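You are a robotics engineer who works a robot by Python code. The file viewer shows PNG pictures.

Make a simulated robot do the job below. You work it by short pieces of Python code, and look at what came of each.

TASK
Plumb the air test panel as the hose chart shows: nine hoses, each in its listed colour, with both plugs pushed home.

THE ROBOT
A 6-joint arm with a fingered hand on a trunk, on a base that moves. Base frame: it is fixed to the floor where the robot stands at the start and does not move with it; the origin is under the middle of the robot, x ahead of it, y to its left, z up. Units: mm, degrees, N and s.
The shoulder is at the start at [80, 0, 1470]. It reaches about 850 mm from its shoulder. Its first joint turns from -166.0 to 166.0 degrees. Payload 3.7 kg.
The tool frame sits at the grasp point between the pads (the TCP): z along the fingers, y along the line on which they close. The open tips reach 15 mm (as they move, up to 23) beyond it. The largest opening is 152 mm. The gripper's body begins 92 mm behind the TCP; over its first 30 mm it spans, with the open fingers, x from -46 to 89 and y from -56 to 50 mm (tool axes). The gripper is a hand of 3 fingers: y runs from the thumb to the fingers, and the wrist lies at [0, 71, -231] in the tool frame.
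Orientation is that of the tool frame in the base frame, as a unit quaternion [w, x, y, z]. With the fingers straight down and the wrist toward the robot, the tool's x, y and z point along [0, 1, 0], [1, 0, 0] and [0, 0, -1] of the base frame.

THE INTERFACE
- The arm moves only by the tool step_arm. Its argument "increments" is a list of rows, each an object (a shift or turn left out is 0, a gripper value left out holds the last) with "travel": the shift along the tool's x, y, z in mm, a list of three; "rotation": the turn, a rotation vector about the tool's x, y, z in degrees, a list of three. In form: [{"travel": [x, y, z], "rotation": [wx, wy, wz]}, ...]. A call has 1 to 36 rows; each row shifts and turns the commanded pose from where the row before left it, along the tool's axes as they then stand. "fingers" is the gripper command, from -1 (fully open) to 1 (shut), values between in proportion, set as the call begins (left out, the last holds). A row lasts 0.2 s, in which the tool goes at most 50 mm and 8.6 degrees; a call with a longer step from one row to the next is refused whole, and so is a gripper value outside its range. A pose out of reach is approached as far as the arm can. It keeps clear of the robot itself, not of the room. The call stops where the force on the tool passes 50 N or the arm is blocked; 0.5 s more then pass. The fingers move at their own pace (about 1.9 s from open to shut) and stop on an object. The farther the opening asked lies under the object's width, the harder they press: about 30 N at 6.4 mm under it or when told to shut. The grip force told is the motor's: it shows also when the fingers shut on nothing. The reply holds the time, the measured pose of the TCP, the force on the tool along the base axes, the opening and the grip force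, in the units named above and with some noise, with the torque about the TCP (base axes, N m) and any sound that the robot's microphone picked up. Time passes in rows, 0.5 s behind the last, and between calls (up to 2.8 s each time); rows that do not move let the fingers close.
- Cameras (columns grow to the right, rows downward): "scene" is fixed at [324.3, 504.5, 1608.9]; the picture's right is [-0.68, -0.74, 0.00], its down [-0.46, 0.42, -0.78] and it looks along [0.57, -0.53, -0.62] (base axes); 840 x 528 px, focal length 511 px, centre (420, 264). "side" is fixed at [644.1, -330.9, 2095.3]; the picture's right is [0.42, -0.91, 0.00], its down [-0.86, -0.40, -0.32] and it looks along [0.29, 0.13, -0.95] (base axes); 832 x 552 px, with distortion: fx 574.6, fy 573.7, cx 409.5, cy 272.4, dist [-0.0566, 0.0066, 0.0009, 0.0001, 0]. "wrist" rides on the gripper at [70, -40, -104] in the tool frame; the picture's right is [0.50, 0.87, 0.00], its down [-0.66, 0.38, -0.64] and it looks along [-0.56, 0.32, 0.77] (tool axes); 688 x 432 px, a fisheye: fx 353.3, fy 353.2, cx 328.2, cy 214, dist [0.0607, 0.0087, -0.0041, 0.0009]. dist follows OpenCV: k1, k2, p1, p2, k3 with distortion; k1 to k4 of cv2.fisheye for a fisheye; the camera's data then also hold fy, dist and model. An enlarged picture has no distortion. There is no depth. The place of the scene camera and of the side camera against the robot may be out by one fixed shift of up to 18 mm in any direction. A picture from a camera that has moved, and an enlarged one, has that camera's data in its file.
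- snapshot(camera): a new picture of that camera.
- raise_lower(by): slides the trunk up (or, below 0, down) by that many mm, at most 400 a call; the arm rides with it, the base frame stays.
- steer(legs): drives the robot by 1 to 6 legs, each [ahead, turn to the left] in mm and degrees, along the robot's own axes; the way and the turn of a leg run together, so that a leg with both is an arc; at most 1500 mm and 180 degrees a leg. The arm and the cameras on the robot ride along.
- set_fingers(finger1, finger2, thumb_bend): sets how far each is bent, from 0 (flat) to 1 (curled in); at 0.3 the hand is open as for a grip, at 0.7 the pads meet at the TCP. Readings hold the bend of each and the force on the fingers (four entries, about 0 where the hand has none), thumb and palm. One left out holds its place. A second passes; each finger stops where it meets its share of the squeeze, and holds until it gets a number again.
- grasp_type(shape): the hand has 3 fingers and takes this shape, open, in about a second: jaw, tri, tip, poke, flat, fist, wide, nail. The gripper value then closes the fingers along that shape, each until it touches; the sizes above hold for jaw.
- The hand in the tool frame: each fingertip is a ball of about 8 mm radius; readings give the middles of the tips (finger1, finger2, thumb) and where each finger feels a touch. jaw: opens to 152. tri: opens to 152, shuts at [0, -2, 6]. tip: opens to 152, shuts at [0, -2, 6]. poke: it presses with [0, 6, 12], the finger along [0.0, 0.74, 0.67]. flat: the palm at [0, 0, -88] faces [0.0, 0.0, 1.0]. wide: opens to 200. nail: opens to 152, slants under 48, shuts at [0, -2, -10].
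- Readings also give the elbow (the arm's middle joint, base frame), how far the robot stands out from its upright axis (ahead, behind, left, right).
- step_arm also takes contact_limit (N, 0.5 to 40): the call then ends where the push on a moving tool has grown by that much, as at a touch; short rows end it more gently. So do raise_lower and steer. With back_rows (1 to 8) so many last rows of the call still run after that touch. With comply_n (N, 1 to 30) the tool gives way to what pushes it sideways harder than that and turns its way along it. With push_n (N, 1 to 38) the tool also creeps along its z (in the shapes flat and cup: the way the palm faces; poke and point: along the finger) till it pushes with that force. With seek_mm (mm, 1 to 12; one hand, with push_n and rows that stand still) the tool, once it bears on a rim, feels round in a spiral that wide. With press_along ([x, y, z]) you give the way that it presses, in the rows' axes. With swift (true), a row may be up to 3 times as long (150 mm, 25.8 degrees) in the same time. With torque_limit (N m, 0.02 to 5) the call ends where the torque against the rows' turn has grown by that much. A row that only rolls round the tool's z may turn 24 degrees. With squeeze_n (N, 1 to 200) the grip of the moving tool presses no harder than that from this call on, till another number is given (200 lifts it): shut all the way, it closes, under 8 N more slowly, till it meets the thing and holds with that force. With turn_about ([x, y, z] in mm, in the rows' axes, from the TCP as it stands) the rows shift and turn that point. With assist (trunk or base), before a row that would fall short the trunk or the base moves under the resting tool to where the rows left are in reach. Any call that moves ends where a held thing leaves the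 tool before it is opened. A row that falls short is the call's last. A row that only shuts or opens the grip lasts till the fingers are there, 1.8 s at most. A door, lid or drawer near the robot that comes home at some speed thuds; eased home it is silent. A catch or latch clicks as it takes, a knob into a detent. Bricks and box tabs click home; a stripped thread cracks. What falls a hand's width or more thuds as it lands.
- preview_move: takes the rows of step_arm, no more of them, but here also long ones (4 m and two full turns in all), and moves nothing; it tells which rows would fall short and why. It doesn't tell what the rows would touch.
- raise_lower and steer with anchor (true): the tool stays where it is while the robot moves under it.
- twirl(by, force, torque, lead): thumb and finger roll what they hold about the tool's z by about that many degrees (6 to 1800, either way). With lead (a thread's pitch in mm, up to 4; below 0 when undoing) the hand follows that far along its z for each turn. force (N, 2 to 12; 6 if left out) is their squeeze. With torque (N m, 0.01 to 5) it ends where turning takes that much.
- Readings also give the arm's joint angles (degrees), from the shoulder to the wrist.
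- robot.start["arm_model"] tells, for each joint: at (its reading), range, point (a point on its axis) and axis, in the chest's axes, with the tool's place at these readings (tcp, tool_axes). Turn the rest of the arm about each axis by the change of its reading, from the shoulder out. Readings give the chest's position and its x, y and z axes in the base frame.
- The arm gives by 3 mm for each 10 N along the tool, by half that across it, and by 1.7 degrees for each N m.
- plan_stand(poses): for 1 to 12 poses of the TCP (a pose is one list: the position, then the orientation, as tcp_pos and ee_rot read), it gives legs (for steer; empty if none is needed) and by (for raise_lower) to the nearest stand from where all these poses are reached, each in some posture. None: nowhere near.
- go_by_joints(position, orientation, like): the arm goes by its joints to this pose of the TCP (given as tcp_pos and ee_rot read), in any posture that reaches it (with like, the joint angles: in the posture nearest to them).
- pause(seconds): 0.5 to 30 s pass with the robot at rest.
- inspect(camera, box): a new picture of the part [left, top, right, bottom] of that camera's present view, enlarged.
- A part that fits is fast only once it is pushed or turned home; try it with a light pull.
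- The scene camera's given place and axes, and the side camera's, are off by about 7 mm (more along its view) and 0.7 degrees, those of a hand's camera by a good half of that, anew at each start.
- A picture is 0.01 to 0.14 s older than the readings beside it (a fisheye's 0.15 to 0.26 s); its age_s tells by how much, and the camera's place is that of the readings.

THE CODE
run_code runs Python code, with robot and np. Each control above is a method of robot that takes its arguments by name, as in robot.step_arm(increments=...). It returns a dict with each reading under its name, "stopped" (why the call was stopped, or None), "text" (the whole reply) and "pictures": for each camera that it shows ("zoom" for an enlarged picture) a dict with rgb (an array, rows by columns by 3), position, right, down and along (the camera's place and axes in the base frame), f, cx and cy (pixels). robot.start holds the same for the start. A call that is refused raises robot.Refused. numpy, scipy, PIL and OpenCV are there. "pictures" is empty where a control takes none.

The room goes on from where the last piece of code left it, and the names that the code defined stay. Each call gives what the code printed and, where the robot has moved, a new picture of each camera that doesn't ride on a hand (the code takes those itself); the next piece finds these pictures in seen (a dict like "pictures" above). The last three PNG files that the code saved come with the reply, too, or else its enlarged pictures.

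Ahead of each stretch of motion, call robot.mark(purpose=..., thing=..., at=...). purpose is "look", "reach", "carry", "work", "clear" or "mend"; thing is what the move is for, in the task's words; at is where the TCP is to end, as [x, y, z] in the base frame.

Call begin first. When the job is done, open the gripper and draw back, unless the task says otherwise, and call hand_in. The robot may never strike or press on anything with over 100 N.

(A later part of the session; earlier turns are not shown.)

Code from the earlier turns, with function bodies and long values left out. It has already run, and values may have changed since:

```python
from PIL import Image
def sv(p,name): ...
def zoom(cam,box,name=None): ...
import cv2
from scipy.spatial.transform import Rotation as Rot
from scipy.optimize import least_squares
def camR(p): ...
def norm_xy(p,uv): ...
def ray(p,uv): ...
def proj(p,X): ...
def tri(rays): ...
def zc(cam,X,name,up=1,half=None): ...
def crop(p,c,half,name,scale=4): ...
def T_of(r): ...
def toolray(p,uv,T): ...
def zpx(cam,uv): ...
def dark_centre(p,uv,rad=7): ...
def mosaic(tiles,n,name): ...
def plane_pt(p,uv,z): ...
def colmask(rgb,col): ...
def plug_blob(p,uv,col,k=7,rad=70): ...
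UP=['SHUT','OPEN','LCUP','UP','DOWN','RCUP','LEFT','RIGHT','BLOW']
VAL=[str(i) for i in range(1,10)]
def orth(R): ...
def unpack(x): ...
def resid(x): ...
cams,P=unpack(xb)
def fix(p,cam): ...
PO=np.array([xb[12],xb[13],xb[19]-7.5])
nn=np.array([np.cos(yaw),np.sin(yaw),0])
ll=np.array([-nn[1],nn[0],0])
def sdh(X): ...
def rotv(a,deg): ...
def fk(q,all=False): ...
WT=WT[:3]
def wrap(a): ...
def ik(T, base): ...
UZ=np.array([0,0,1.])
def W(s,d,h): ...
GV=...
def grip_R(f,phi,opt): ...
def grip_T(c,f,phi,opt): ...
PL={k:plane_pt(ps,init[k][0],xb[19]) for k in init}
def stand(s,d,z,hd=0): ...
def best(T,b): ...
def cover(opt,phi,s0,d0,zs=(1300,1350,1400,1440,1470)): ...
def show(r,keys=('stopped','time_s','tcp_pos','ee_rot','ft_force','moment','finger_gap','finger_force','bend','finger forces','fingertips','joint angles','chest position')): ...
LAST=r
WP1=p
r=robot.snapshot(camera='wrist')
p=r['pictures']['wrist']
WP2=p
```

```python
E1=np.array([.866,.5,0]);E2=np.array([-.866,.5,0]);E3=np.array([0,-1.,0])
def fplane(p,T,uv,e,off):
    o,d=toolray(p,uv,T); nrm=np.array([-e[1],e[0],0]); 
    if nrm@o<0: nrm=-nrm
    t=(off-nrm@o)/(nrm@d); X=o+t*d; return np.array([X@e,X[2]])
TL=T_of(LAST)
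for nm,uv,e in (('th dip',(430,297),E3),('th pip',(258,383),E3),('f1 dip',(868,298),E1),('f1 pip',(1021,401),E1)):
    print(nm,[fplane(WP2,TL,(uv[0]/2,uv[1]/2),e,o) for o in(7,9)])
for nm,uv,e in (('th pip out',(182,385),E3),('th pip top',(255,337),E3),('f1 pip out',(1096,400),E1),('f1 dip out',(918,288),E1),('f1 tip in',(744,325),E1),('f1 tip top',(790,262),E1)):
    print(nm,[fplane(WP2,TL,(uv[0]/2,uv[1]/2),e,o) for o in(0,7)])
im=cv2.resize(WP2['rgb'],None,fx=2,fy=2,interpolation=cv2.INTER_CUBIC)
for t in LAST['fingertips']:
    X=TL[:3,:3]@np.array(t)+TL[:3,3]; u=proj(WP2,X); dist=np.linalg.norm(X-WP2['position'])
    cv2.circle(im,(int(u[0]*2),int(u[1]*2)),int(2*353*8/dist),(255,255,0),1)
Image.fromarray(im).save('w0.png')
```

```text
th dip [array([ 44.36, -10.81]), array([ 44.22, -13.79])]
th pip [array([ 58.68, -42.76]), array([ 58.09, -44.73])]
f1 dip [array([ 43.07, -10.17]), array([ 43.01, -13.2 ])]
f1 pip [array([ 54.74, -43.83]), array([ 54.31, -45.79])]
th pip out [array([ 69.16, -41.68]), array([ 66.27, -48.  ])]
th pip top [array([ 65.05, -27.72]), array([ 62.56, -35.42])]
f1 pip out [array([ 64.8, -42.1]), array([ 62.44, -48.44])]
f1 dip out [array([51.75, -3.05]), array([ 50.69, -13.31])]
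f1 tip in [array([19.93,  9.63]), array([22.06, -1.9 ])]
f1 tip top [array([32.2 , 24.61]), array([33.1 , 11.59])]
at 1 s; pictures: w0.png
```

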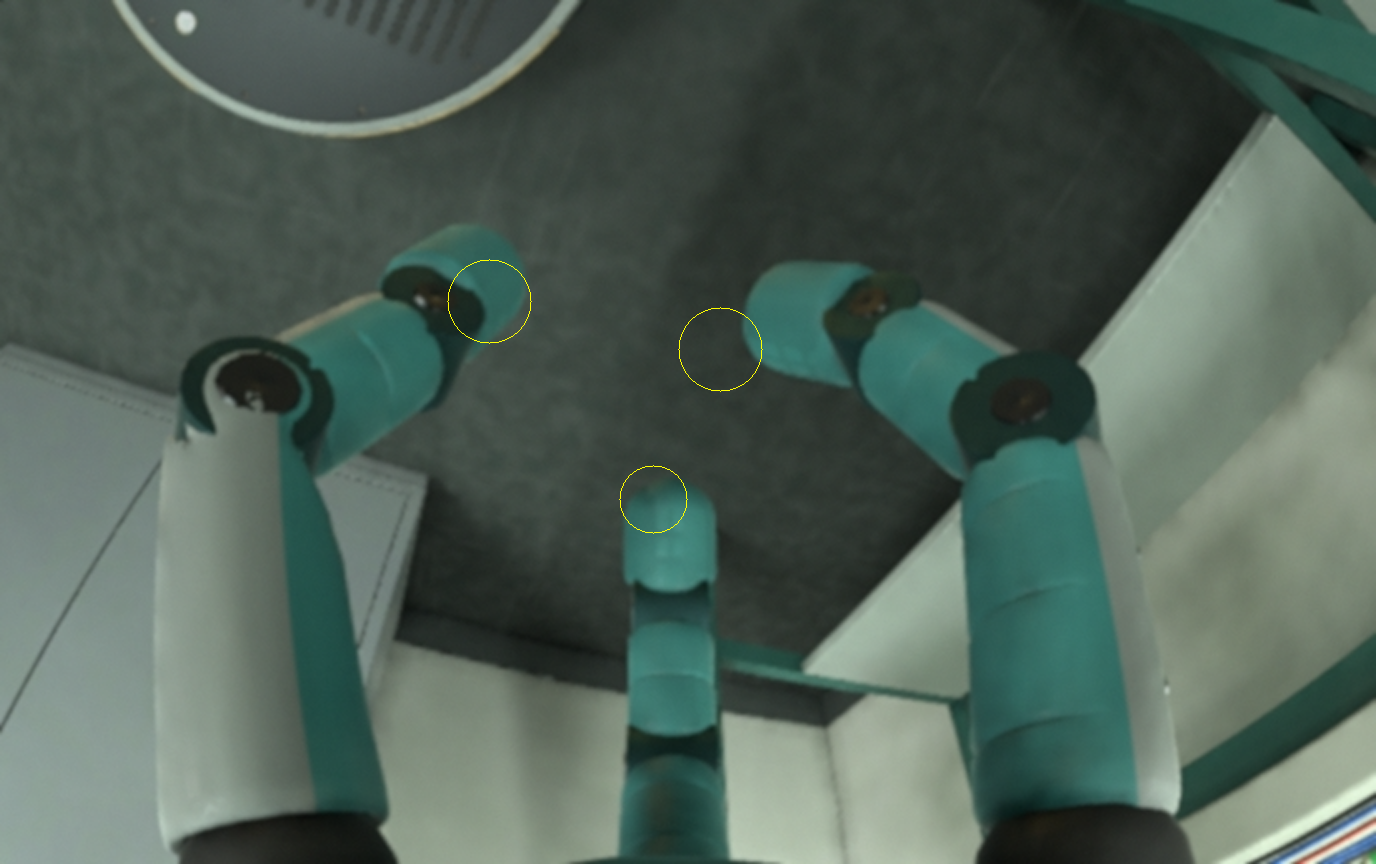

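```python
from scipy.interpolate import CubicSpline, PchipInterpolator
from scipy.spatial.transform import RotationSpline, Slerp
def mkT(R,t): T=np.eye(4);T[:3,:3]=R;T[:3,3]=t;return T
def ap(T,p): return np.array(p,float)@T[:3,:3].T+T[:3,3]
def base_of(r): b=r['robot x, y, heading']; c=r['chest position']; a=np.array(r['chest axes'])[0]; return (c[0],c[1],np.degrees(np.arctan2(a[1],a[0])),c[2])
def dense(Ts,n=400):
    Pp=np.array([T[:3,3] for T in Ts]); Rr=Rot.from_matrix([T[:3,:3] for T in Ts])
    d=[max(np.linalg.norm(Pp[i+1]-Pp[i]),np.degrees((Rr[i].inv()*Rr[i+1]).magnitude())*2.5,1e-3) for i in range(len(Ts)-1)]
    u=np.r_[0,np.cumsum(d)]; uu=np.linspace(0,u[-1],n)
    if len(Ts)==2:
        pos=Pp[0]+np.outer(uu/u[-1],Pp[1]-Pp[0]); rot=Slerp(u,Rr)(uu)
    else:
        pos=PchipInterpolator(u,Pp)(uu); q=Rr.as_quat()
        for i in range(1,len(q)):
            if q[i]@q[i-1]<0:q[i]*=-1
        rot=Rot.from_quat(PchipInterpolator(u,q)(uu))
    return pos,rot
def path(Ts,v=40,w=7.5,ease=2.5):
    pos,rot=dense(Ts)
    ds=np.maximum(np.linalg.norm(np.diff(pos,axis=0),axis=1)/v,np.degrees((rot[:-1].inv()*rot[1:]).magnitude())/w)
    c=np.r_[0,np.cumsum(ds+1e-9)]; L=c[-1]
    N=max(1,int(np.ceil(L)))
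    while True:
        k=np.arange(N)+0.5; wt=np.minimum(1,np.minimum(k,N-k)/ease) if ease>0 else np.ones(N)
        if wt.sum()>=L-1e-6: break
        N+=1
    s=np.cumsum(wt)/wt.sum()*L; idx=np.interp(s,c,np.arange(len(c)))
    sl=Slerp(np.arange(len(c)),rot)
    return [mkT(sl(i).as_matrix(),[np.interp(i,np.arange(len(c)),pos[:,j]) for j in range(3)]) for i in idx]
def rows_of(T0,Ts):
    rows=[]
    for T in Ts:
        D=np.linalg.inv(T0)@T; rows.append({'travel':[round(float(a),3) for a in D[:3,3]],'rotation':[round(float(a),4) for a in np.degrees(Rot.from_matrix(D[:3,:3]).as_rotvec())]}); T0=T
    return rows
def finger_sph(e,r):
    dip=(np.interp(r,[8,35,84],[28,44,80]),np.interp(r,[8,35,84],[-5,-11,-13])); pip=(np.interp(r,[8,35,84],[48,58,68]),-45); b=(36,-93)
    S=[]
    for a,c,ra,rc,n in(((r,6),dip,8,9,2),(dip,pip,9,11,3),(pip,b,11,13,4)):
        for t in np.linspace(0,1,n+1): S.append(np.r_[e*(a[0]+t*(c[0]-a[0]))+UZ*(a[1]+t*(c[1]-a[1])),ra+t*(rc-ra)])
    return S
def hand_sph(rs=(8,24,24)):
    S=[];N=[]
    for e,r,n in zip((E1,E2,E3),rs,('f1','f2','th')): f=finger_sph(e,r); S+=f; N+=[n]*len(f)
    for a in np.radians(np.arange(0,360,30)):
        for z in(-104,-125): S.append([37*np.cos(a),37*np.sin(a),z,13]);N.append('palm')
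    S+=[[0,0,-141,45],[0,22,-173,42],[0,46,-202,44],[0,71,-231,50],[70,-40,-114,22],[50,-29,-122,20]];N+=['palm','flange','wrist','wrist','cam','cam']
    return np.array(S,float),N
def boxd(X,lo,hi):
    q=np.maximum(lo-X,X-hi); return np.linalg.norm(np.maximum(q,0),axis=1)+np.minimum(q.max(1),0)
BOX={'manif':([-260,-40,46],[260,0,121]),'solen':([-245,-40,121],[245,-4,140]),'upper':([-315,-40,180],[325,0,256]),'plate':([-340,-50,0],[340,-39,292]),'table':([-766,-250,-40],[900,409,0])}
CH=np.array([[-331,283,0],[-744,383,0],[-361,141,270]],float); cu=CH[1]-CH[0]; cv_=CH[2]-CH[0]; CR=np.array([cu/np.linalg.norm(cu),cv_/np.linalg.norm(cv_),np.cross(cu,cv_)/np.linalg.norm(np.cross(cu,cv_))])
def clear(T,rs=(8,24,24),elb=None):
    S,N=hand_sph(rs); X=ap(T,S[:,:3]); rad=S[:,3]
    if elb is not None:
        w=ap(T,WT); ex=[w+(elb-w)*t for t in(.25,.5,.75,1)]; X=np.vstack([X,ex]); rad=np.r_[rad,48,50,55,62]; N=N+['fore']*4
    v=X-PO; Y=np.stack([v@ll,-v@nn,v[:,2]],1); o={}
    for k,(lo,hi) in BOX.items():
        d=boxd(Y,np.array(lo),np.array(hi))-rad; i=d.argmin(); o[k]=(round(float(d[i]),1),N[i])
    d=boxd((Y-CH[0])@CR.T,np.array([0,0,-3]),np.array([np.linalg.norm(cu),np.linalg.norm(cv_),3]))-rad; i=d.argmin(); o['chart']=(round(float(d[i]),1),N[i])
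    return o
def check(Ts,base,rs=(8,24,24),q0=None,verbose=False):
    worst={};mm=(999,None);jump=0;qp=q0
    for i,T in enumerate(Ts):
        r=ik(T,base)
        if not r: print('row',i,'unreachable'); continue
        q,m,elb=r[0]
        if m<mm[0]: mm=(round(m,1),i,q.round(0))
        if qp is not None: jump=max(jump,np.abs(q-qp).max())
        qp=q
        if verbose: print(i,q.round(0))
        for k,v in clear(T,rs,elb).items():
            if k not in worst or v[0]<worst[k][0]: worst[k]=v+(i,)
    print('rows',len(Ts),'joint margin',mm,'max jump',round(jump,1),{k:v for k,v in worst.items() if v[0]<60})
def hd(deg): return np.cos(np.radians(deg))*nn+np.sin(np.radians(deg))*ll   # heading: 0 = at the panel, +90 = left
def grip_T(c,f,phi,opt):
    R=grip_R(f,phi,opt); m=(8.8 if opt[0]=='i' else -8.8)*GV[opt]+np.array([0,0,6])
    return mkT(R,np.array(c)-R@m)
b=stand(-10,625,1470)
for phi in(45,50,55,60):
    print(phi,clear(grip_T(P['5']-15*nn,nn,phi,'b'),(8,17.6,17.6)),clear(grip_T(W(0,250,9),ll,phi,'b'),(8,17.6,17.6))['table'])
for k,sg in(('k3L',1),('k2L',1),('b3L',1),('g1L',1),('g2L',1),('k3R',-1),('k2R',-1),('b3R',-1)):
    for sk in(0,10,20,30):
        T=grip_T(PL[k]+UZ*2,hd(sg*(90-sk)),55,'b'); c=clear(T); 
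        rr=[best(T,stand(-10,625,z)) for z in(1300,1350,1400,1470)]
        print(k,sk,min((v,k2) for k2,v in c.items() if k2!='table'),[None if a is None else int(a[1]) for a in rr])
```

```text
45 {'manif': (-12.2, 'f1'), 'solen': (-4.2, 'f1'), 'upper': (19.5, 'f1'), 'plate': (26.8, 'f1'), 'table': (67.0, 'th'), 'chart': (251.1, 'wrist')} (1.0, 'th')
50 {'manif': (-9.2, 'f1'), 'solen': (0.0, 'f1'), 'upper': (22.6, 'f1'), 'plate': (29.8, 'f1'), 'table': (67.0, 'th'), 'chart': (249.4, 'wrist')} (1.0, 'th')
55 {'manif': (-6.1, 'f1'), 'solen': (2.7, 'f1'), 'upper': (26.9, 'f1'), 'plate': (32.9, 'f1'), 'table': (67.0, 'th'), 'chart': (247.7, 'wrist')} (0.9, 'th')
60 {'manif': (-2.9, 'f1'), 'solen': (4.3, 'f1'), 'upper': (32.2, 'f1'), 'plate': (36.1, 'f1'), 'table': (65.6, 'th'), 'chart': (245.9, 'wrist')} (-0.4, 'th')
k3L 0 ((-43.6, 'wrist'), 'upper') [5, None, None, None]
k3L 10 ((-13.4, 'wrist'), 'upper') [0, 12, None, None]
k3L 20 ((17.8, 'wrist'), 'upper') [2, 10, 24, None]
k3L 30 ((46.9, 'f2'), 'manif') [6, 14, 23, None]
k2L 0 ((2.4, 'wrist'), 'upper') [4, None, None, None]
k2L 10 ((32.6, 'wrist'), 'upper') [5, 15, None, None]
k2L 20 ((63.8, 'wrist'), 'upper') [10, 17, 27, None]
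k2L 30 ((91.3, 'f2'), 'manif') [15, 23, 31, None]
b3L 0 ((32.4, 'wrist'), 'upper') [-8, 0, 12, None]
b3L 10 ((62.6, 'wrist'), 'upper') [-5, 2, 11, None]
b3L 20 ((93.8, 'wrist'), 'upper') [0, 6, 15, 31]
b3L 30 ((120.3, 'f2'), 'manif') [5, 13, 20, 34]
g1L 0 ((-51.7, 'wrist'), 'upper') [None, None, None, None]
g1L 10 ((-38.7, 'wrist'), 'upper') [None, None, None, None]
g1L 20 ((-7.5, 'wrist'), 'upper') [None, None, None, None]
g1L 30 ((23.7, 'wrist'), 'upper') [-5, None, None, None]
g2L 0 ((-1.1, 'wrist'), 'upper') [None, None, None, None]
g2L 10 ((16.9, 'wrist'), 'upper') [None, None, None, None]
g2L 20 ((35.5, 'f2'), 'manif') [None, None, None, None]
g2L 30 ((27.9, 'wrist'), 'chart') [None, None, None, None]
k3R 0 ((-7.1, 'cam'), 'manif') [48, 45, 39, 26]
k3R 10 ((6.1, 'cam'), 'manif') [49, 59, 57, 46]
k3R 20 ((21.0, 'cam'), 'manif') [48, 57, 68, 54]
k3R 30 ((37.2, 'cam'), 'manif') [45, 54, 65, 58]
k2R 0 ((21.2, 'cam'), 'manif') [37, 31, 24, 11]
k2R 10 ((34.4, 'cam'), 'manif') [42, 44, 38, 26]
k2R 20 ((49.3, 'cam'), 'manif') [38, 47, 54, 46]
k2R 30 ((65.5, 'cam'), 'manif') [34, 43, 53, 68]
b3R 0 ((49.2, 'cam'), 'manif') [43, 45, 39, 27]
b3R 10 ((62.4, 'cam'), 'manif') [39, 48, 56, 48]
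b3R 20 ((77.4, 'cam'), 'manif') [35, 44, 55, 69]
b3R 30 ((93.5, 'cam'), 'manif') [32, 41, 52, 67]
at 1 s; pictures: none, as the robot has not moved
```

```python
CMD=T_of(LAST); LOG=[]
def run(Ts,**kw):
    global CMD,LAST
    for i in range(0,len(Ts),36):
        part=Ts[i:i+36]
        r=robot.step_arm(increments=rows_of(CMD,part),**kw); LAST=r; LOG.append(r)
        if r['stopped']: CMD=T_of(r); print('STOPPED',r['stopped']); break
        CMD=part[-1]
    return r
def dT(A,B):
    return B[:3,3]-A[:3,3], np.degrees(Rot.from_matrix(B[:3,:3]@A[:3,:3].T).as_rotvec())
T1=mkT(grip_R(hd(25),55,'b'),[500,90,1020])
Ts=path([CMD,T1]); check(Ts,base_of(LAST),verbose=True)
print(robot.preview_move(increments=rows_of(CMD,Ts))['text'])
```

```text
0 [   0.    7.   68.    1. -114.   -0.]
1 [   2.    6.   74.    4. -116.   -0.]
2 [   4.    5.   81.    9. -118.    0.]
3 [   5.    4.   87.   15. -119.    2.]
4 [   7.    4.   92.   21. -119.    4.]
5 [   8.    4.   96.   27. -118.    6.]
6 [   9.    4.   99.   33. -117.    9.]
7 [  10.    4.  102.   39. -114.   11.]
8 [  10.    4.  103.   44. -110.   13.]
9 [  10.    4.  104.   47. -107.   14.]
10 [  10.    4.  104.   48. -106.   15.]
rows 11 joint margin (np.float64(-4.4), 4, array([   7.,    4.,   92.,   21., -119.,    4.])) max jump 7.5 {}
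would fall short: row 2, 3, 4 (row 2: joint 5 at its end (1 is at the shoulder); short by 9.0 mm and 2.0 degrees; another posture of the arm reaches the last pose; with assist the robot looks for a place from which the rows are in reach)
fingertips at the last pose, as now bent (base frame): [[511.0, 97.0, 1028.0], [515.0, 62.0, 1000.0], [481.0, 113.0, 1001.0]]
at 1 s; pictures: scene, side
```

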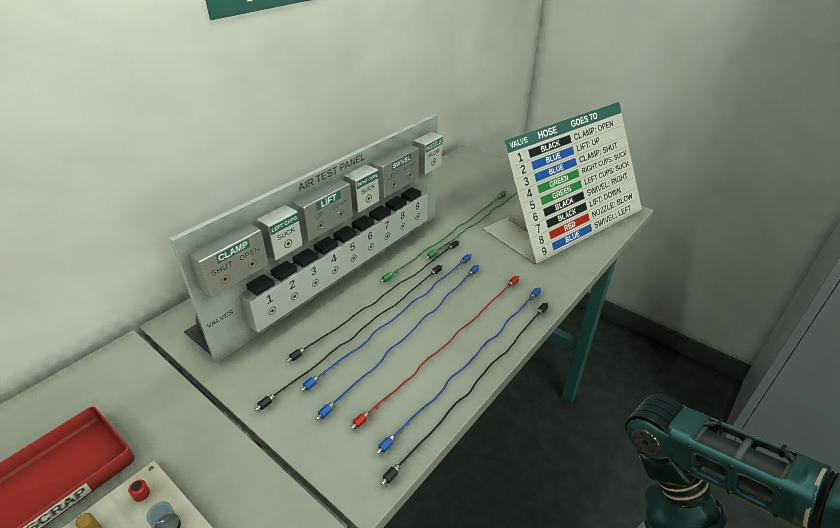

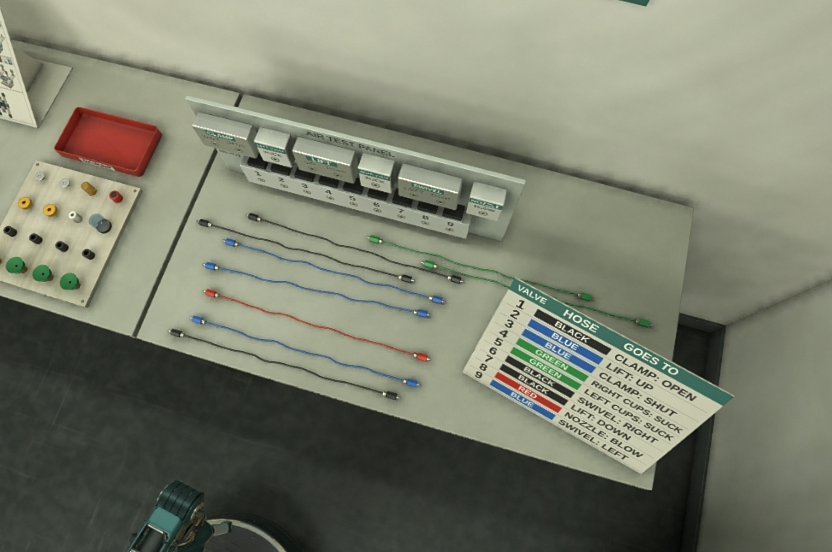

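```python
def fkw(q,base):
    return mkT(rotv([0,0,1],base[2]),[base[0],base[1],base[3]])@fk(q)
def jway(Ta,Tb,base,n=6):
    qa=ik(Ta,base)[0][0]; qb=ik(Tb,base)[0][0]
    return [Ta]+[fkw(qa+(qb-qa)*t,base) for t in np.linspace(0,1,n+1)[1:-1]]+[Tb]
B=base_of(LAST)
T1=mkT(grip_R(hd(25),55,'b'),[520,90,1010])
Ts=path(jway(CMD,T1,B)); check(Ts,B)
pv=robot.preview_move(increments=rows_of(CMD,Ts))['text']; print(pv)
if 'would fall short' not in pv:
    robot.mark(purpose='reach',thing='black hose plug',at=[520,90,1010])
    r=run(Ts); print(r['text']); print(dT(CMD,T_of(r)))
    p=robot.snapshot(camera='wrist')['pictures']['wrist']; WP3=p
    Image.fromarray(p['rgb']).resize((1376,864),Image.LANCZOS).save('w0.png')
```

```text
rows 11 joint margin (np.float64(1.7), 0, array([   0.,    7.,   67.,    1., -113.,    0.])) max jump 5.6 {}
every row is in reach
fingertips at the last pose, as now bent (base frame): [[531.0, 97.0, 1018.0], [535.0, 62.0, 990.0], [501.0, 113.0, 991.0]]
time_s: 3.9
tcp_pos: [521.1, 90.6, 1010.4]
ee_rot: [-0.014, 0.756, 0.466, 0.46]
ft_force: [0.1, 0.2, 0.1]
moment: [0.02, 0.05, -0.02]
finger_gap: 37.7
finger_force: 0.1
shape: fingers
bend: [1.0, 0.57, 0.58]
finger forces: [0.1, 0.1, 0.0, 0.0, 0.0, 0.0]
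fingertips: [[-18.2, -10.7, -47.7], [-29.8, 16.6, 7.8], [-0.7, -25.0, 0.1]]
joint angles: [9.1, 7.2, 0.0, 98.3, 46.9, -103.7, 13.1]
elbow: [158.0, -10.8, 1135.4]
joints allow a turn about the tool's z of: [150.0, -180.0]
trunk travel left (down, up): [-831.0, 9.0]
robot x, y, heading: [-1.5, -1.5, -0.2]
stands out: [548.0, 268.0, 304.0, 304.0]
chest position: [0.2, -0.3, 1470.4]
chest axes: [[1.0, 0.0, -0.0001], [0.0, 1.0, 0.0], [0.0001, 0.0, 1.0]]
(array([1.1, 0.6, 0.4]), array([-0.05,  0.22,  0.07]))
at 4 s; pictures: scene, side, w0.png
```

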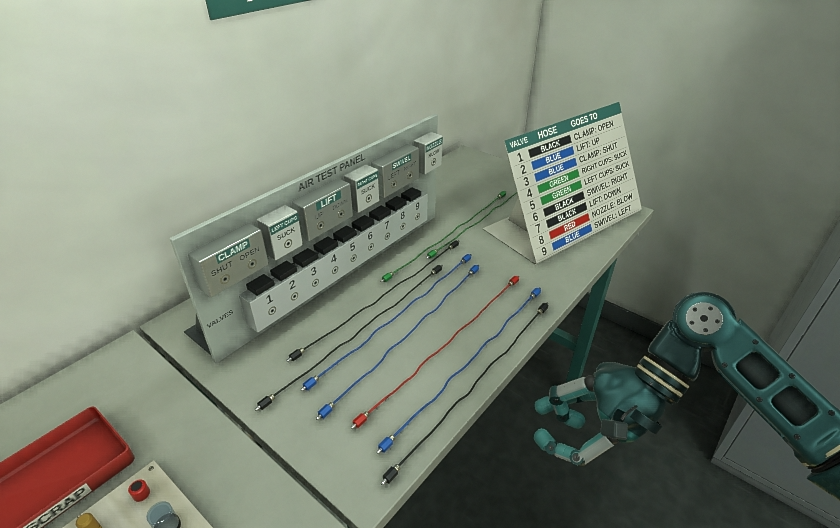

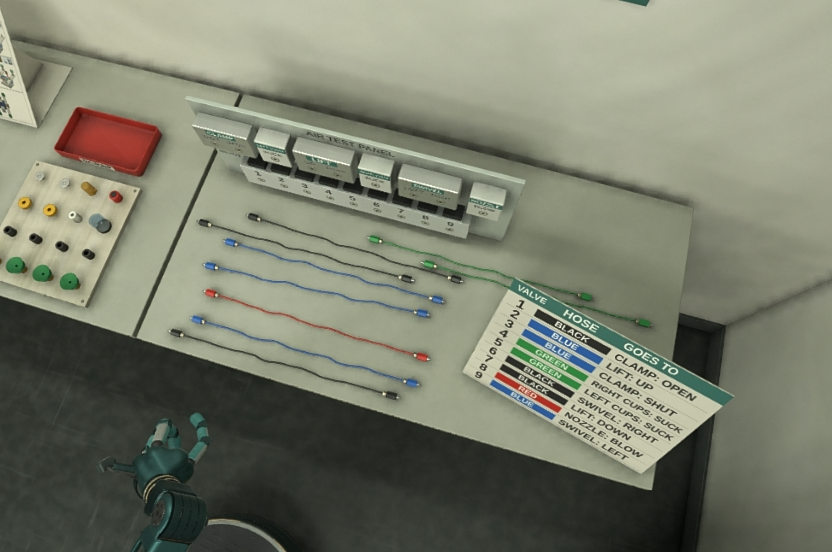

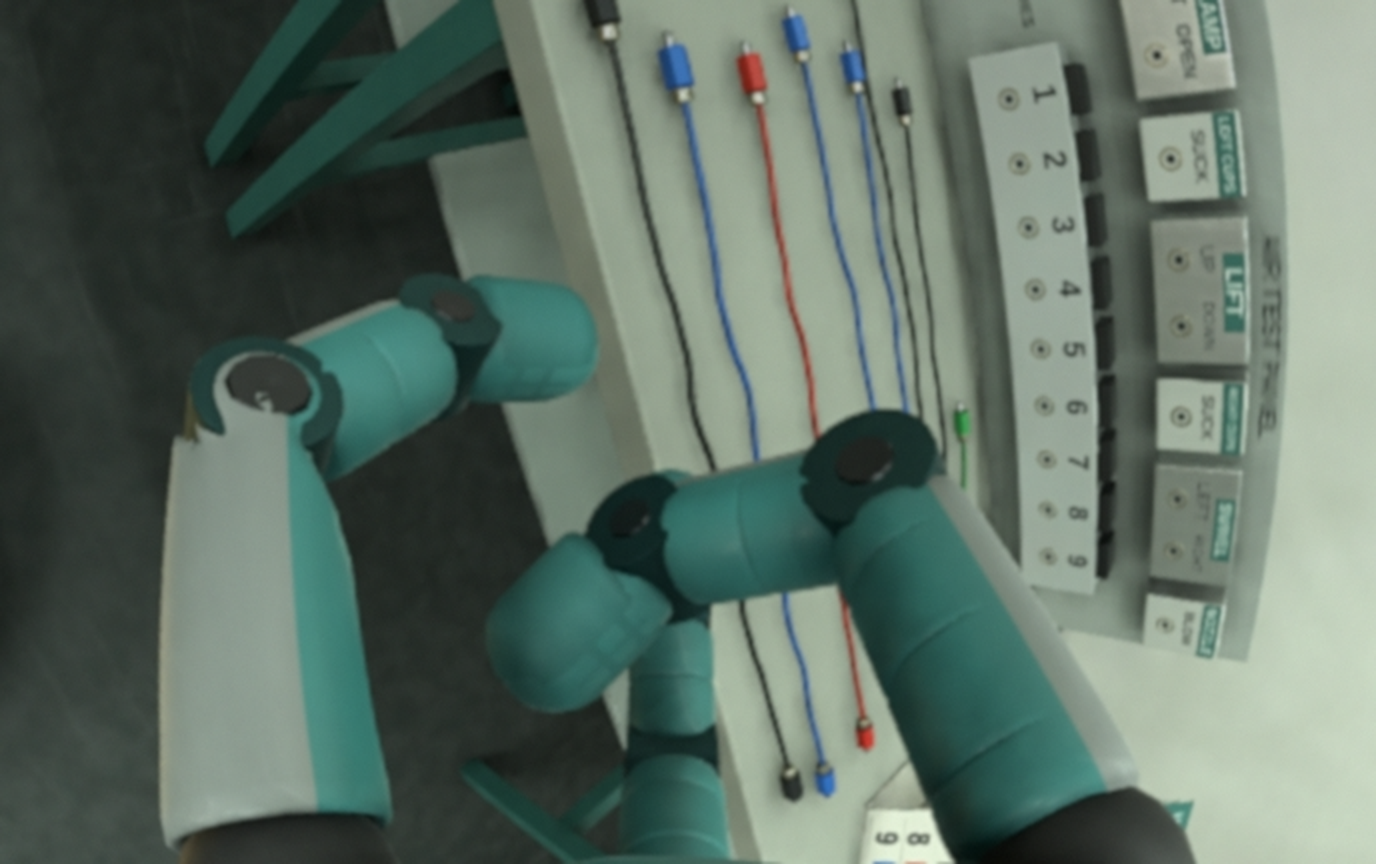

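```python
def camT(p): return mkT(orth(camR(p)),np.array(p['position'],float))
for p,r in((robot.start['pictures']['wrist'],robot.start),(WP1,None),(WP2,None),(WP3,LAST)):
    print(p['position'],np.round(camR(p).T.ravel(),4),p['age_s'])
    if r: print((np.linalg.inv(T_of(r))@camT(p)).round(4))
z1=zoom('wrist',[480,20,595,92],'z1'); print({a:(b if a!='rgb' else b.shape) for a,b in z1.items()})
p=zoom('scene',[520,340,660,480],'z2'); p=zoom('side',[95,405,235,500],'z3')
```

```text
[289.   70.4 903.9] [ 0.87  0.5   0.    0.38 -0.66  0.64  0.32 -0.56 -0.77] 0.158
[[   0.5    -0.66   -0.56   70.55]
 [   0.87    0.38    0.32  -39.95]
 [   0.     -0.64    0.76 -105.46]
 [   0.      0.      0.      1.  ]]
[289.   70.4 903.9] [ 0.87  0.5   0.    0.38 -0.66  0.64  0.32 -0.56 -0.77] 0.163
[289.   70.4 903.9] [ 0.87  0.5   0.    0.38 -0.66  0.64  0.32 -0.56 -0.77] 0.163
[ 431.1  115.1 1105.2] [ 0.69 -0.14  0.71 -0.26 -0.96  0.06  0.67 -0.22 -0.71] 0.172
[[   0.5    -0.66   -0.56   71.22]
 [   0.87    0.38    0.32  -39.78]
 [   0.     -0.64    0.77 -105.04]
 [   0.      0.      0.      1.  ]]
{'position': array([ 431.1,  115.1, 1105.2]), 'right': array([ 0.69, -0.14,  0.71]), 'down': array([-0.26, -0.96,  0.06]), 'along': array([ 0.67, -0.22, -0.71]), 'f': 1309.5, 'cx': -613.8, 'cy': 1063.8, 'age_s': 0.172, 'rgb': (688, 688, 3)}
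at 4 s; pictures: z1.png, z2.png, z3.png
```

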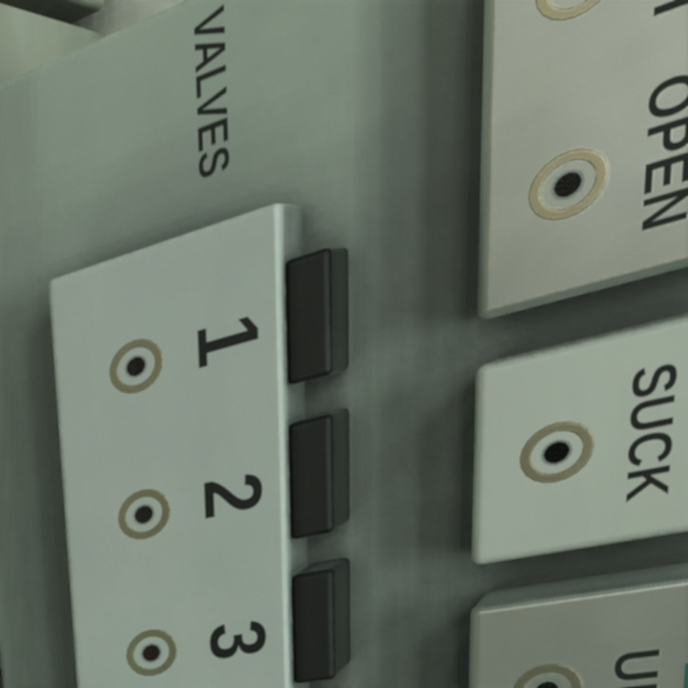

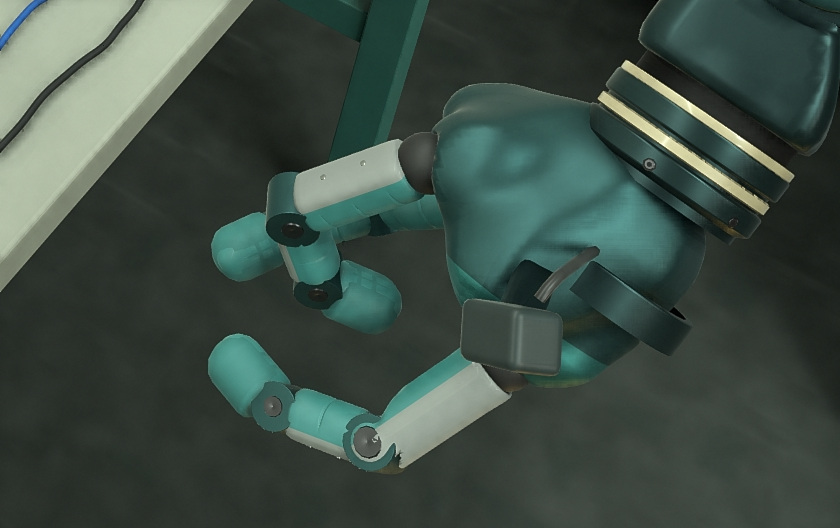

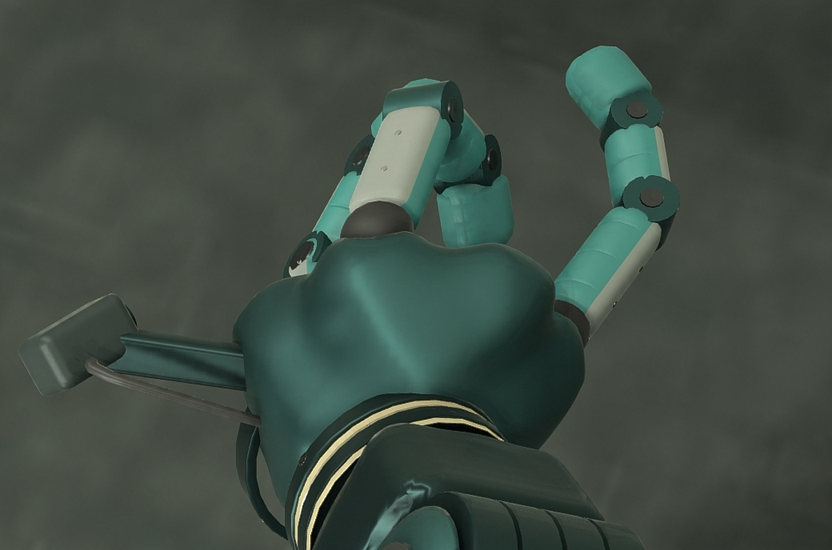

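```python
HE=np.eye(4)   # correction of the wrist camera, in its own frame
def fixw(p):
    T=camT(p)@HE; q=dict(p); q['right'],q['down'],q['along']=T[:3,0],T[:3,1],T[:3,2]; q['position']=T[:3,3]; return q
def wz(pw,X,size=116):
    u,v=proj(fixw(pw),X); h=size/2
    u=min(max(u,h),688-h);v=min(max(v,h),432-h)
    return zoom('wrist',[round(u-h),round(v-h),round(u+h),round(v+h)])
WOBS=[]  # (view id, camT, name, xy)
def see_ports(pw,names,vid,search=40,name='m2'):
    tiles=[];out=[]
    for k in names:
        u,v=proj(fixw(pw),P[k])
        if not(8<u<680 and 8<v<424): continue
        p=wz(pw,P[k]); c0=proj(fixw(p),P[k])
        if not (20<c0[0]<668 and 20<c0[1]<668): continue
        sc=p['f']/((P[k]-p['position'])@p['along'])
        g=cv2.GaussianBlur(p['rgb'].astype(float).mean(2),(0,0),max(1,1.2*sc)); g2=cv2.GaussianBlur(p['rgb'].astype(float).mean(2),(0,0),3.5*sc); D=g-g2
        x0,y0=max(0,int(c0[0]-search)),max(0,int(c0[1]-search)); w=D[y0:int(c0[1]+search),x0:int(c0[0]+search)]
        iy,ix=np.unravel_index(w.argmin(),w.shape)
        try: c=dark_centre(p,(x0+ix,y0+iy),rad=int(4.6*sc))
        except Exception as e: continue
        out.append((vid,camT(p),k,norm_xy(p,c)))
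        hh=int(12*sc); im,(xx,yy,s)=crop(p,c,(hh,hh),None,60/hh)
        cv2.drawMarker(im,(int((c[0]-xx+.5)*s),int((c[1]-yy+.5)*s)),(255,0,0),cv2.MARKER_CROSS,8,1); cv2.putText(im,k,(2,12),0,0.45,(255,255,0),1)
        tiles.append(im)
    if tiles: mosaic(tiles,9,name)
    return out
o=see_ports(WP3,UP+VAL,0,search=55); print(len(o))
for vid,T,k,xy in o:
    v=np.linalg.inv(T)@np.r_[P[k],1]; print(k,((v[:2]/v[2]-xy)*v[2]))
def pinch_T(c,f,phi,th=(16,-3),f2=(18,7)):
    a=E3*th[0]+UZ*th[1]; b=E2*f2[0]+UZ*f2[1]; return pinch_T2(c,f,phi,a,b)
def pinch_F(phi,a,b):
    # plug frame (forward,left,up; origin mid-pinch) in tool axes; a: left tip, b: right tip
    l=(a-b)/np.linalg.norm(a-b); z=UZ-l*l[2]; z/=np.linalg.norm(z); g=np.cross(z,l)
    if g@E1<0: g=-g
    c,s=np.cos(np.radians(phi)),np.sin(np.radians(phi))
    f=c*g+s*z; u=s*g-c*z
    assert np.cross(f,l)@u>0.99
    return mkT(np.array([f,l,u]).T,(a+b)/2)
def plugT(c,f):
    f=np.array(f,float); f/=np.linalg.norm(f); l=np.cross(UZ,f); l/=np.linalg.norm(l); return mkT(np.array([f,l,np.cross(f,l)]).T,c)
def pinch_T2(c,f,phi,a,b): return plugT(c,f)@np.linalg.inv(pinch_F(phi,a,b))
_fs=finger_sph
def finger_sph(e,r):
    if r>0: return _fs(e,r)
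    S=[]
    for a,c,ra,rc,n in(((-21,-48),(-3,-33),10,9,2),((-3,-33),(30,-41),9,11,3),((30,-41),(36,-93),11,13,4)):
        for t in np.linspace(0,1,n+1): S.append(np.r_[e*(a[0]+t*(c[0]-a[0]))+UZ*(a[1]+t*(c[1]-a[1])),ra+t*(rc-ra)])
    return S
RS=(-1,22,22)
for phi in(35,40,45,50):
    print(phi,{k:v for k,v in clear(pinch_T(P['5']-15*nn,nn,phi),(-1,18,18)).items() if v[0]<60})
for k,sg in(('k3L',1),('k2L',1),('g1L',1),('g2L',1),('k3R',-1),('k2R',-1)):
    for sk in(0,10,20):
        T=pinch_T(PL[k]+UZ*2,hd(sg*(90-sk)),45); c=clear(T,RS)
        rr=[best(T,stand(-40,600,z)) for z in(1300,1350,1400,1470)]
        print(k,sk,min((v,k2) for k2,v in c.items() if k2!='table'),[None if a is None else int(a[1]) for a in rr])
```

```text
17
OPEN [-5.89  0.14]
LCUP [-5.62 -1.48]
UP [-5.37 -2.88]
DOWN [-5.17 -3.57]
RCUP [-4.85 -4.46]
LEFT [-4.69 -5.36]
RIGHT [-4.4  -5.72]
BLOW [-4.19 -6.37]
1 [-3.67 -0.48]
2 [-3.61 -1.31]
3 [-3.55 -2.03]
4 [-3.32 -2.57]
5 [-3.36 -3.21]
6 [-3.27 -3.78]
7 [-3.03 -4.11]
8 [-3.03 -4.61]
9 [-2.85 -4.94]
35 {'manif': (-0.0, 'f1'), 'solen': (-0.5, 'f1'), 'upper': (5.4, 'cam'), 'plate': (34.5, 'f1'), 'table': (59.0, 'th')}
40 {'manif': (2.0, 'th'), 'solen': (4.3, 'f1'), 'upper': (14.0, 'cam'), 'plate': (39.3, 'f1'), 'table': (59.3, 'th')}
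45 {'manif': (1.3, 'th'), 'solen': (9.1, 'f1'), 'upper': (22.5, 'cam'), 'plate': (40.3, 'th'), 'table': (58.7, 'th')}
50 {'manif': (0.7, 'th'), 'solen': (13.9, 'f1'), 'upper': (31.1, 'cam'), 'plate': (39.7, 'th'), 'table': (58.2, 'th')}
k3L 0 ((29.1, 'f2'), 'manif') [0, 9, 20, None]
k3L 10 ((38.7, 'f2'), 'manif') [4, 12, 22, 37]
k3L 20 ((47.8, 'f2'), 'manif') [8, 17, 26, 42]
k2L 0 ((78.0, 'f2'), 'manif') [8, 17, 27, None]
k2L 10 ((86.5, 'f2'), 'manif') [11, 20, 30, 32]
k2L 20 ((96.2, 'f2'), 'manif') [16, 25, 35, 40]
g1L 0 ((4.6, 'f2'), 'manif') [-10, 0, 12, None]
g1L 10 ((13.8, 'f2'), 'manif') [-10, 0, 10, None]
g1L 20 ((23.8, 'f2'), 'manif') [-8, 0, 10, 29]
g2L 0 ((28.2, 'f2'), 'manif') [-6, 6, None, None]
g2L 10 ((13.7, 'wrist'), 'chart') [-9, 1, 17, None]
g2L 20 ((4.7, 'wrist'), 'chart') [-10, 0, 11, None]
k3R 0 ((-39.2, 'cam'), 'manif') [28, 36, 31, None]
k3R 10 ((-36.6, 'cam'), 'manif') [28, 38, 43, 32]
k3R 20 ((-27.1, 'cam'), 'manif') [28, 38, 49, 46]
k2R 0 ((-14.8, 'cam'), 'manif') [19, 25, 20, 11]
k2R 10 ((-8.3, 'cam'), 'manif') [21, 30, 31, 23]
k2R 20 ((1.3, 'cam'), 'manif') [22, 31, 41, 35]
at 4 s; pictures: m2.png
```

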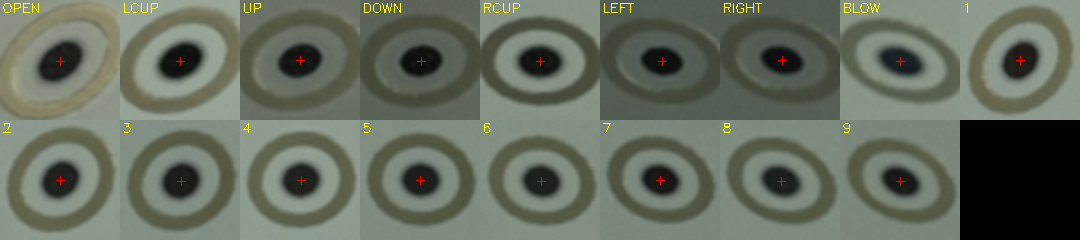

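```python
WOBS+=o
def arcs(legs,b):
    x,y,h=b; out=[]
    for L,a in legs:
        for i in range(20):
            h+=a/40; x+=L/20*np.cos(np.radians(h)); y+=L/20*np.sin(np.radians(h)); h+=a/40; out.append((x,y,h))
    return out
tg=stand(-35,605,0)
s_=least_squares(lambda v:np.array(arcs([[v[0],v[1]],[v[0],4-v[1]]],(0,0,0))[-1][:2])-tg[:2],[250,-25]).x
legs=[[round(s_[0]),round(s_[1],1)],[round(s_[0]),round(4-s_[1],1)]]; print(legs,tg)
Tn=T_of(LAST); w={}
for x,y,h in arcs(legs,(0,0,0)):
    T=mkT(rotv(UZ,h),[x,y,0])@Tn
    for k,v in clear(T,(-1,35,25),ap(mkT(rotv(UZ,h),[x,y,0]),LAST['elbow'])).items(): w[k]=min(w.get(k,999),v[0])
print(w,sdh(T[:3,3]))
if min(w.values())>40:
    robot.mark(purpose='reach',thing='air test panel',at=[float(a) for a in T[:3,3]])
    r=robot.steer(legs=legs); LAST=r; print(r['text']); CMD=T_of(r)
    p=robot.snapshot(camera='wrist')['pictures']['wrist']; WP4=p
    Image.fromarray(p['rgb']).resize((1376,864),Image.LANCZOS).save('w0.png')
    print(np.linalg.inv(T_of(r))@camT(p))
```

```text
[[256, np.float64(-28.3)], [256, np.float64(32.3)]] (np.float64(492.8795704524226), np.float64(-115.16311531871416), np.float64(8.272553710426962), 0)
{'manif': 62.6, 'solen': 64.6, 'upper': 72.5, 'plate': 99.6, 'table': 129.9, 'chart': 164.9} [ 16.59  78.77 155.69]
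time_s: 7.9
tcp_pos: [1007.6, 31.1, 1010.7]
ee_rot: [-0.038, 0.731, 0.503, 0.46]
ft_force: [0.7, 0.2, 0.0]
moment: [-0.02, 0.01, 0.01]
finger_gap: 37.7
finger_force: 0.0
shape: fingers
bend: [1.0, 0.57, 0.58]
finger forces: [0.0, 0.1, 0.0, 0.1, 0.0, 0.0]
fingertips: [[-18.2, -10.7, -47.7], [-29.8, 16.6, 7.8], [-0.7, -25.0, 0.1]]
joint angles: [9.2, 7.2, 0.0, 98.1, 46.9, -103.5, 12.7]
elbow: [653.9, -108.2, 1134.8]
trunk travel left (down, up): [-831.0, 9.0]
robot x, y, heading: [494.4, -113.0, 5.7]
stands out: [549.0, 268.0, 304.0, 304.0]
chest position: [497.2, -111.5, 1469.8]
chest axes: [[0.9951, 0.099, -0.0013], [-0.099, 0.9951, -0.0003], [0.0013, 0.0004, 1.0]]
[[   0.5    -0.66   -0.56   68.66]
 [   0.87    0.38    0.32  -43.1 ]
 [   0.     -0.64    0.77 -103.93]
 [   0.      0.      0.      1.  ]]
at 8 s; pictures: scene, side, w0.png
```

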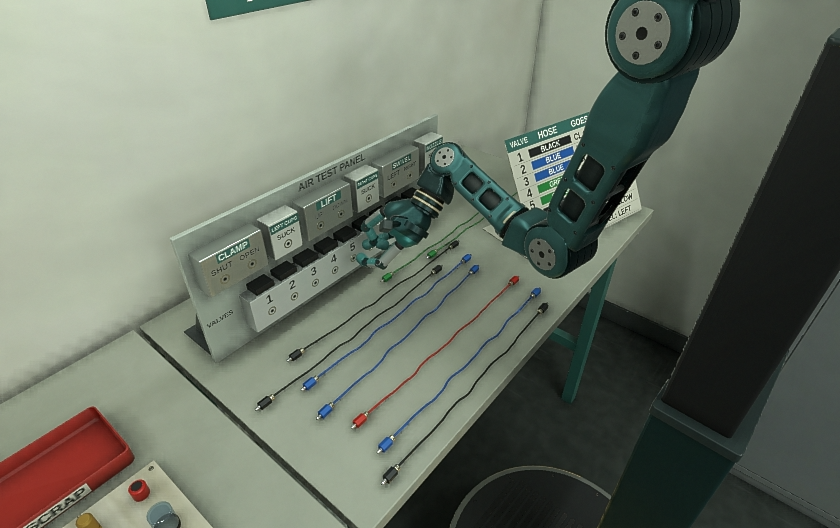

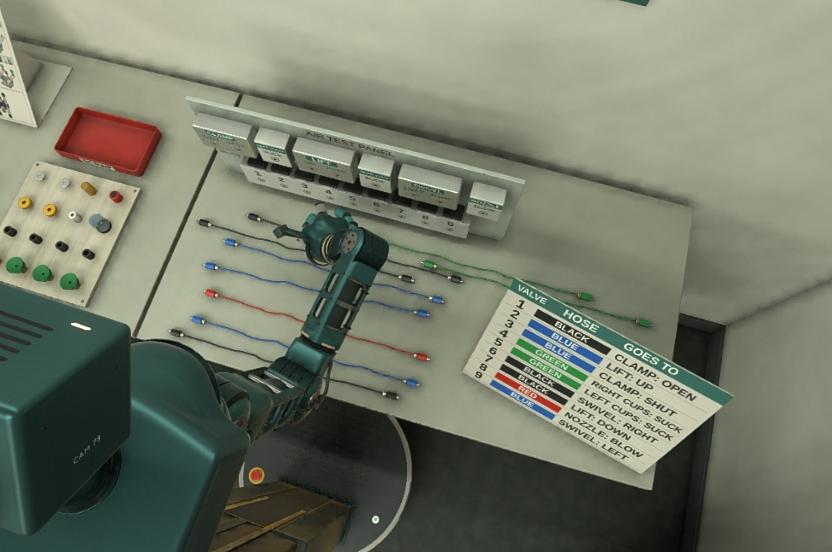

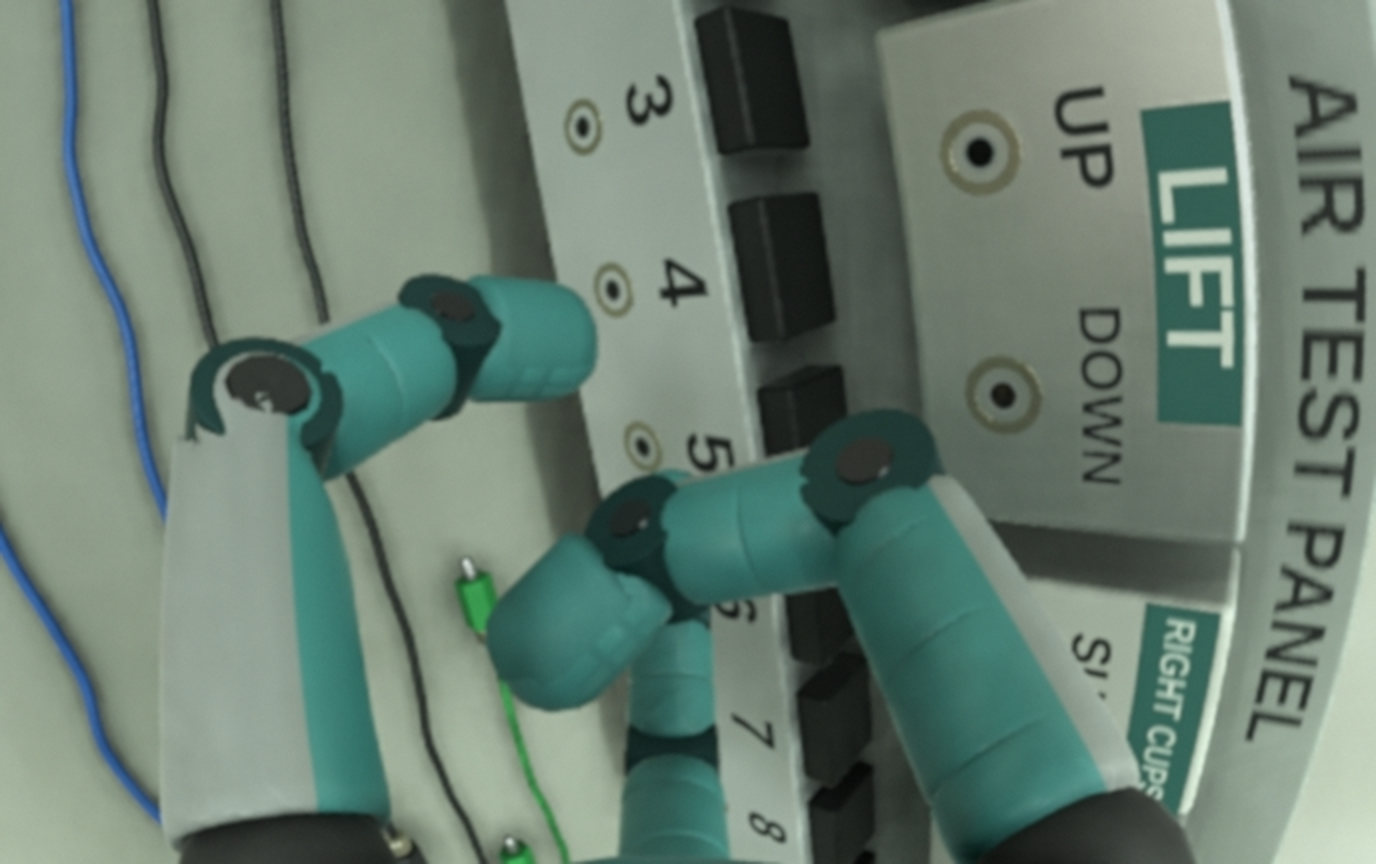

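```python
p=robot.snapshot(camera='wrist')['pictures']['wrist']; print(WP4['position'],p['position'])
r=robot.pause(seconds=0.5); LAST=r; show(r); print(r['robot x, y, heading'],r['chest axes'])
p=robot.snapshot(camera='wrist')['pictures']['wrist']; print(p['position']); WP4=p
print(np.linalg.inv(T_of(r))@camT(p))
o=see_ports(WP4,['3','4','5','UP','DOWN'],1,search=110)
for vid,T,k,xy in o:
    v=np.linalg.inv(T)@np.r_[P[k],1]; print(k,((v[:2]/v[2]-xy)*v[2]))
```

```text
[ 913.4   46.5 1101.6] [ 913.4   46.5 1101.6]
stopped=None | time_s=8.4 | tcp_pos=[1005.4, 30.4, 1010.7] | ee_rot=[-0.037, 0.73, 0.504, 0.461] | ft_force=[-0.4, -0.1, 0.8] | moment=[0.0, 0.01, 0.0] | finger_gap=37.7 | finger_force=0.0 | bend=[1.0, 0.57, 0.58] | finger forces=[0.1, 0.0, 0.1, 0.0, 0.1, 0.1] | fingertips=[[-18.2, -10.7, -47.7], [-29.8, 16.6, 7.8], [-0.7, -25.0, 0.1]] | joint angles=[9.1, 7.2, 0.0, 98.1, 46.9, -103.5, 12.7] | chest position=[495.0, -110.4, 1469.4]
[494.4, -113.0, 5.7] [[0.9951, 0.0991, -0.0004], [-0.0991, 0.9951, -0.0002], [0.0004, 0.0002, 1.0]]
[ 913.6   46.  1102.8]
[[   0.5    -0.66   -0.56   70.1 ]
 [   0.87    0.38    0.32  -40.47]
 [   0.     -0.64    0.76 -102.96]
 [   0.      0.      0.      1.  ]]
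3 [ 6.35 -4.51]
4 [ 6.35 -4.76]
5 [ 6.28 -5.  ]
UP [ 5.54 -4.44]
DOWN [ 5.43 -4.84]
at 8 s; pictures: scene, side, m2.png
```

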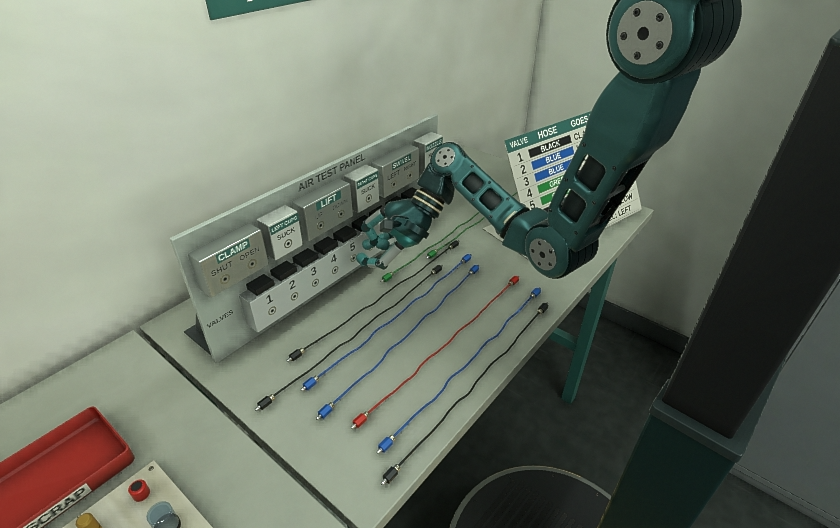

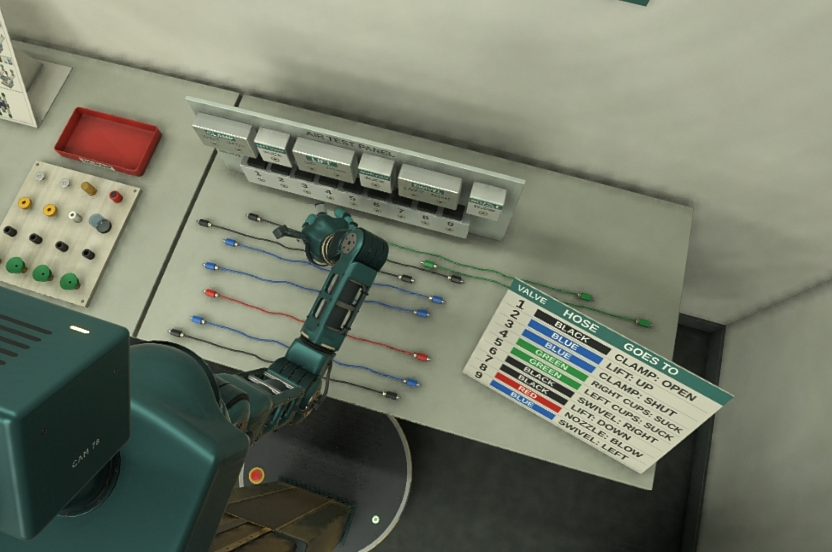

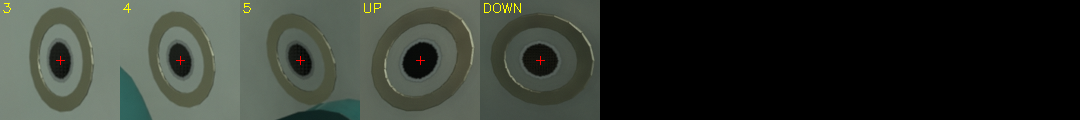

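```python
for i in range(4):
    r=robot.pause(seconds=1.0 if i==0 else 0.5); LAST=r
    p=robot.snapshot(camera='wrist')['pictures']['wrist']
    print(r['time_s'],r['tcp_pos'],r['chest position'],p['position'],(np.linalg.inv(T_of(r))@camT(p))[:3,3],p['age_s'],np.round(p['along'],4).tolist())
WP4=p
o=see_ports(WP4,['3','4','5','UP','DOWN'],1,search=110)
for vid,T,k,xy in o:
    v=np.linalg.inv(T)@np.r_[P[k],1]; print(k,((v[:2]/v[2]-xy)*v[2]))
```

```text
9.4 [1005.0, 30.2, 1011.0] [495.4, -111.3, 1470.2] [ 913.1   45.6 1103.1] [  69.95  -40.45 -103.13] 0.161 [0.6947, -0.1518, -0.7031]
9.9 [1005.1, 30.2, 1010.9] [495.5, -111.2, 1470.2] [ 913.2   45.7 1103. ] [  70.02  -40.5  -103.08] 0.173 [0.6946, -0.1519, -0.7031]
10.4 [1005.1, 30.2, 1010.9] [495.6, -111.2, 1470.2] [ 913.2   45.7 1103. ] [  70.02  -40.5  -103.08] 0.184 [0.6946, -0.1519, -0.7032]
10.9 [1005.1, 30.2, 1010.9] [495.6, -111.2, 1470.2] [ 913.2   45.7 1103. ] [  70.02  -40.5  -103.08] 0.163 [0.6946, -0.1519, -0.7032]
3 [ 6.6  -4.61]
4 [ 6.55 -5.12]
5 [ 6.46 -5.58]
UP [ 5.21 -4.6 ]
DOWN [ 5.11 -5.41]
at 11 s; pictures: scene, side, m2.png
```

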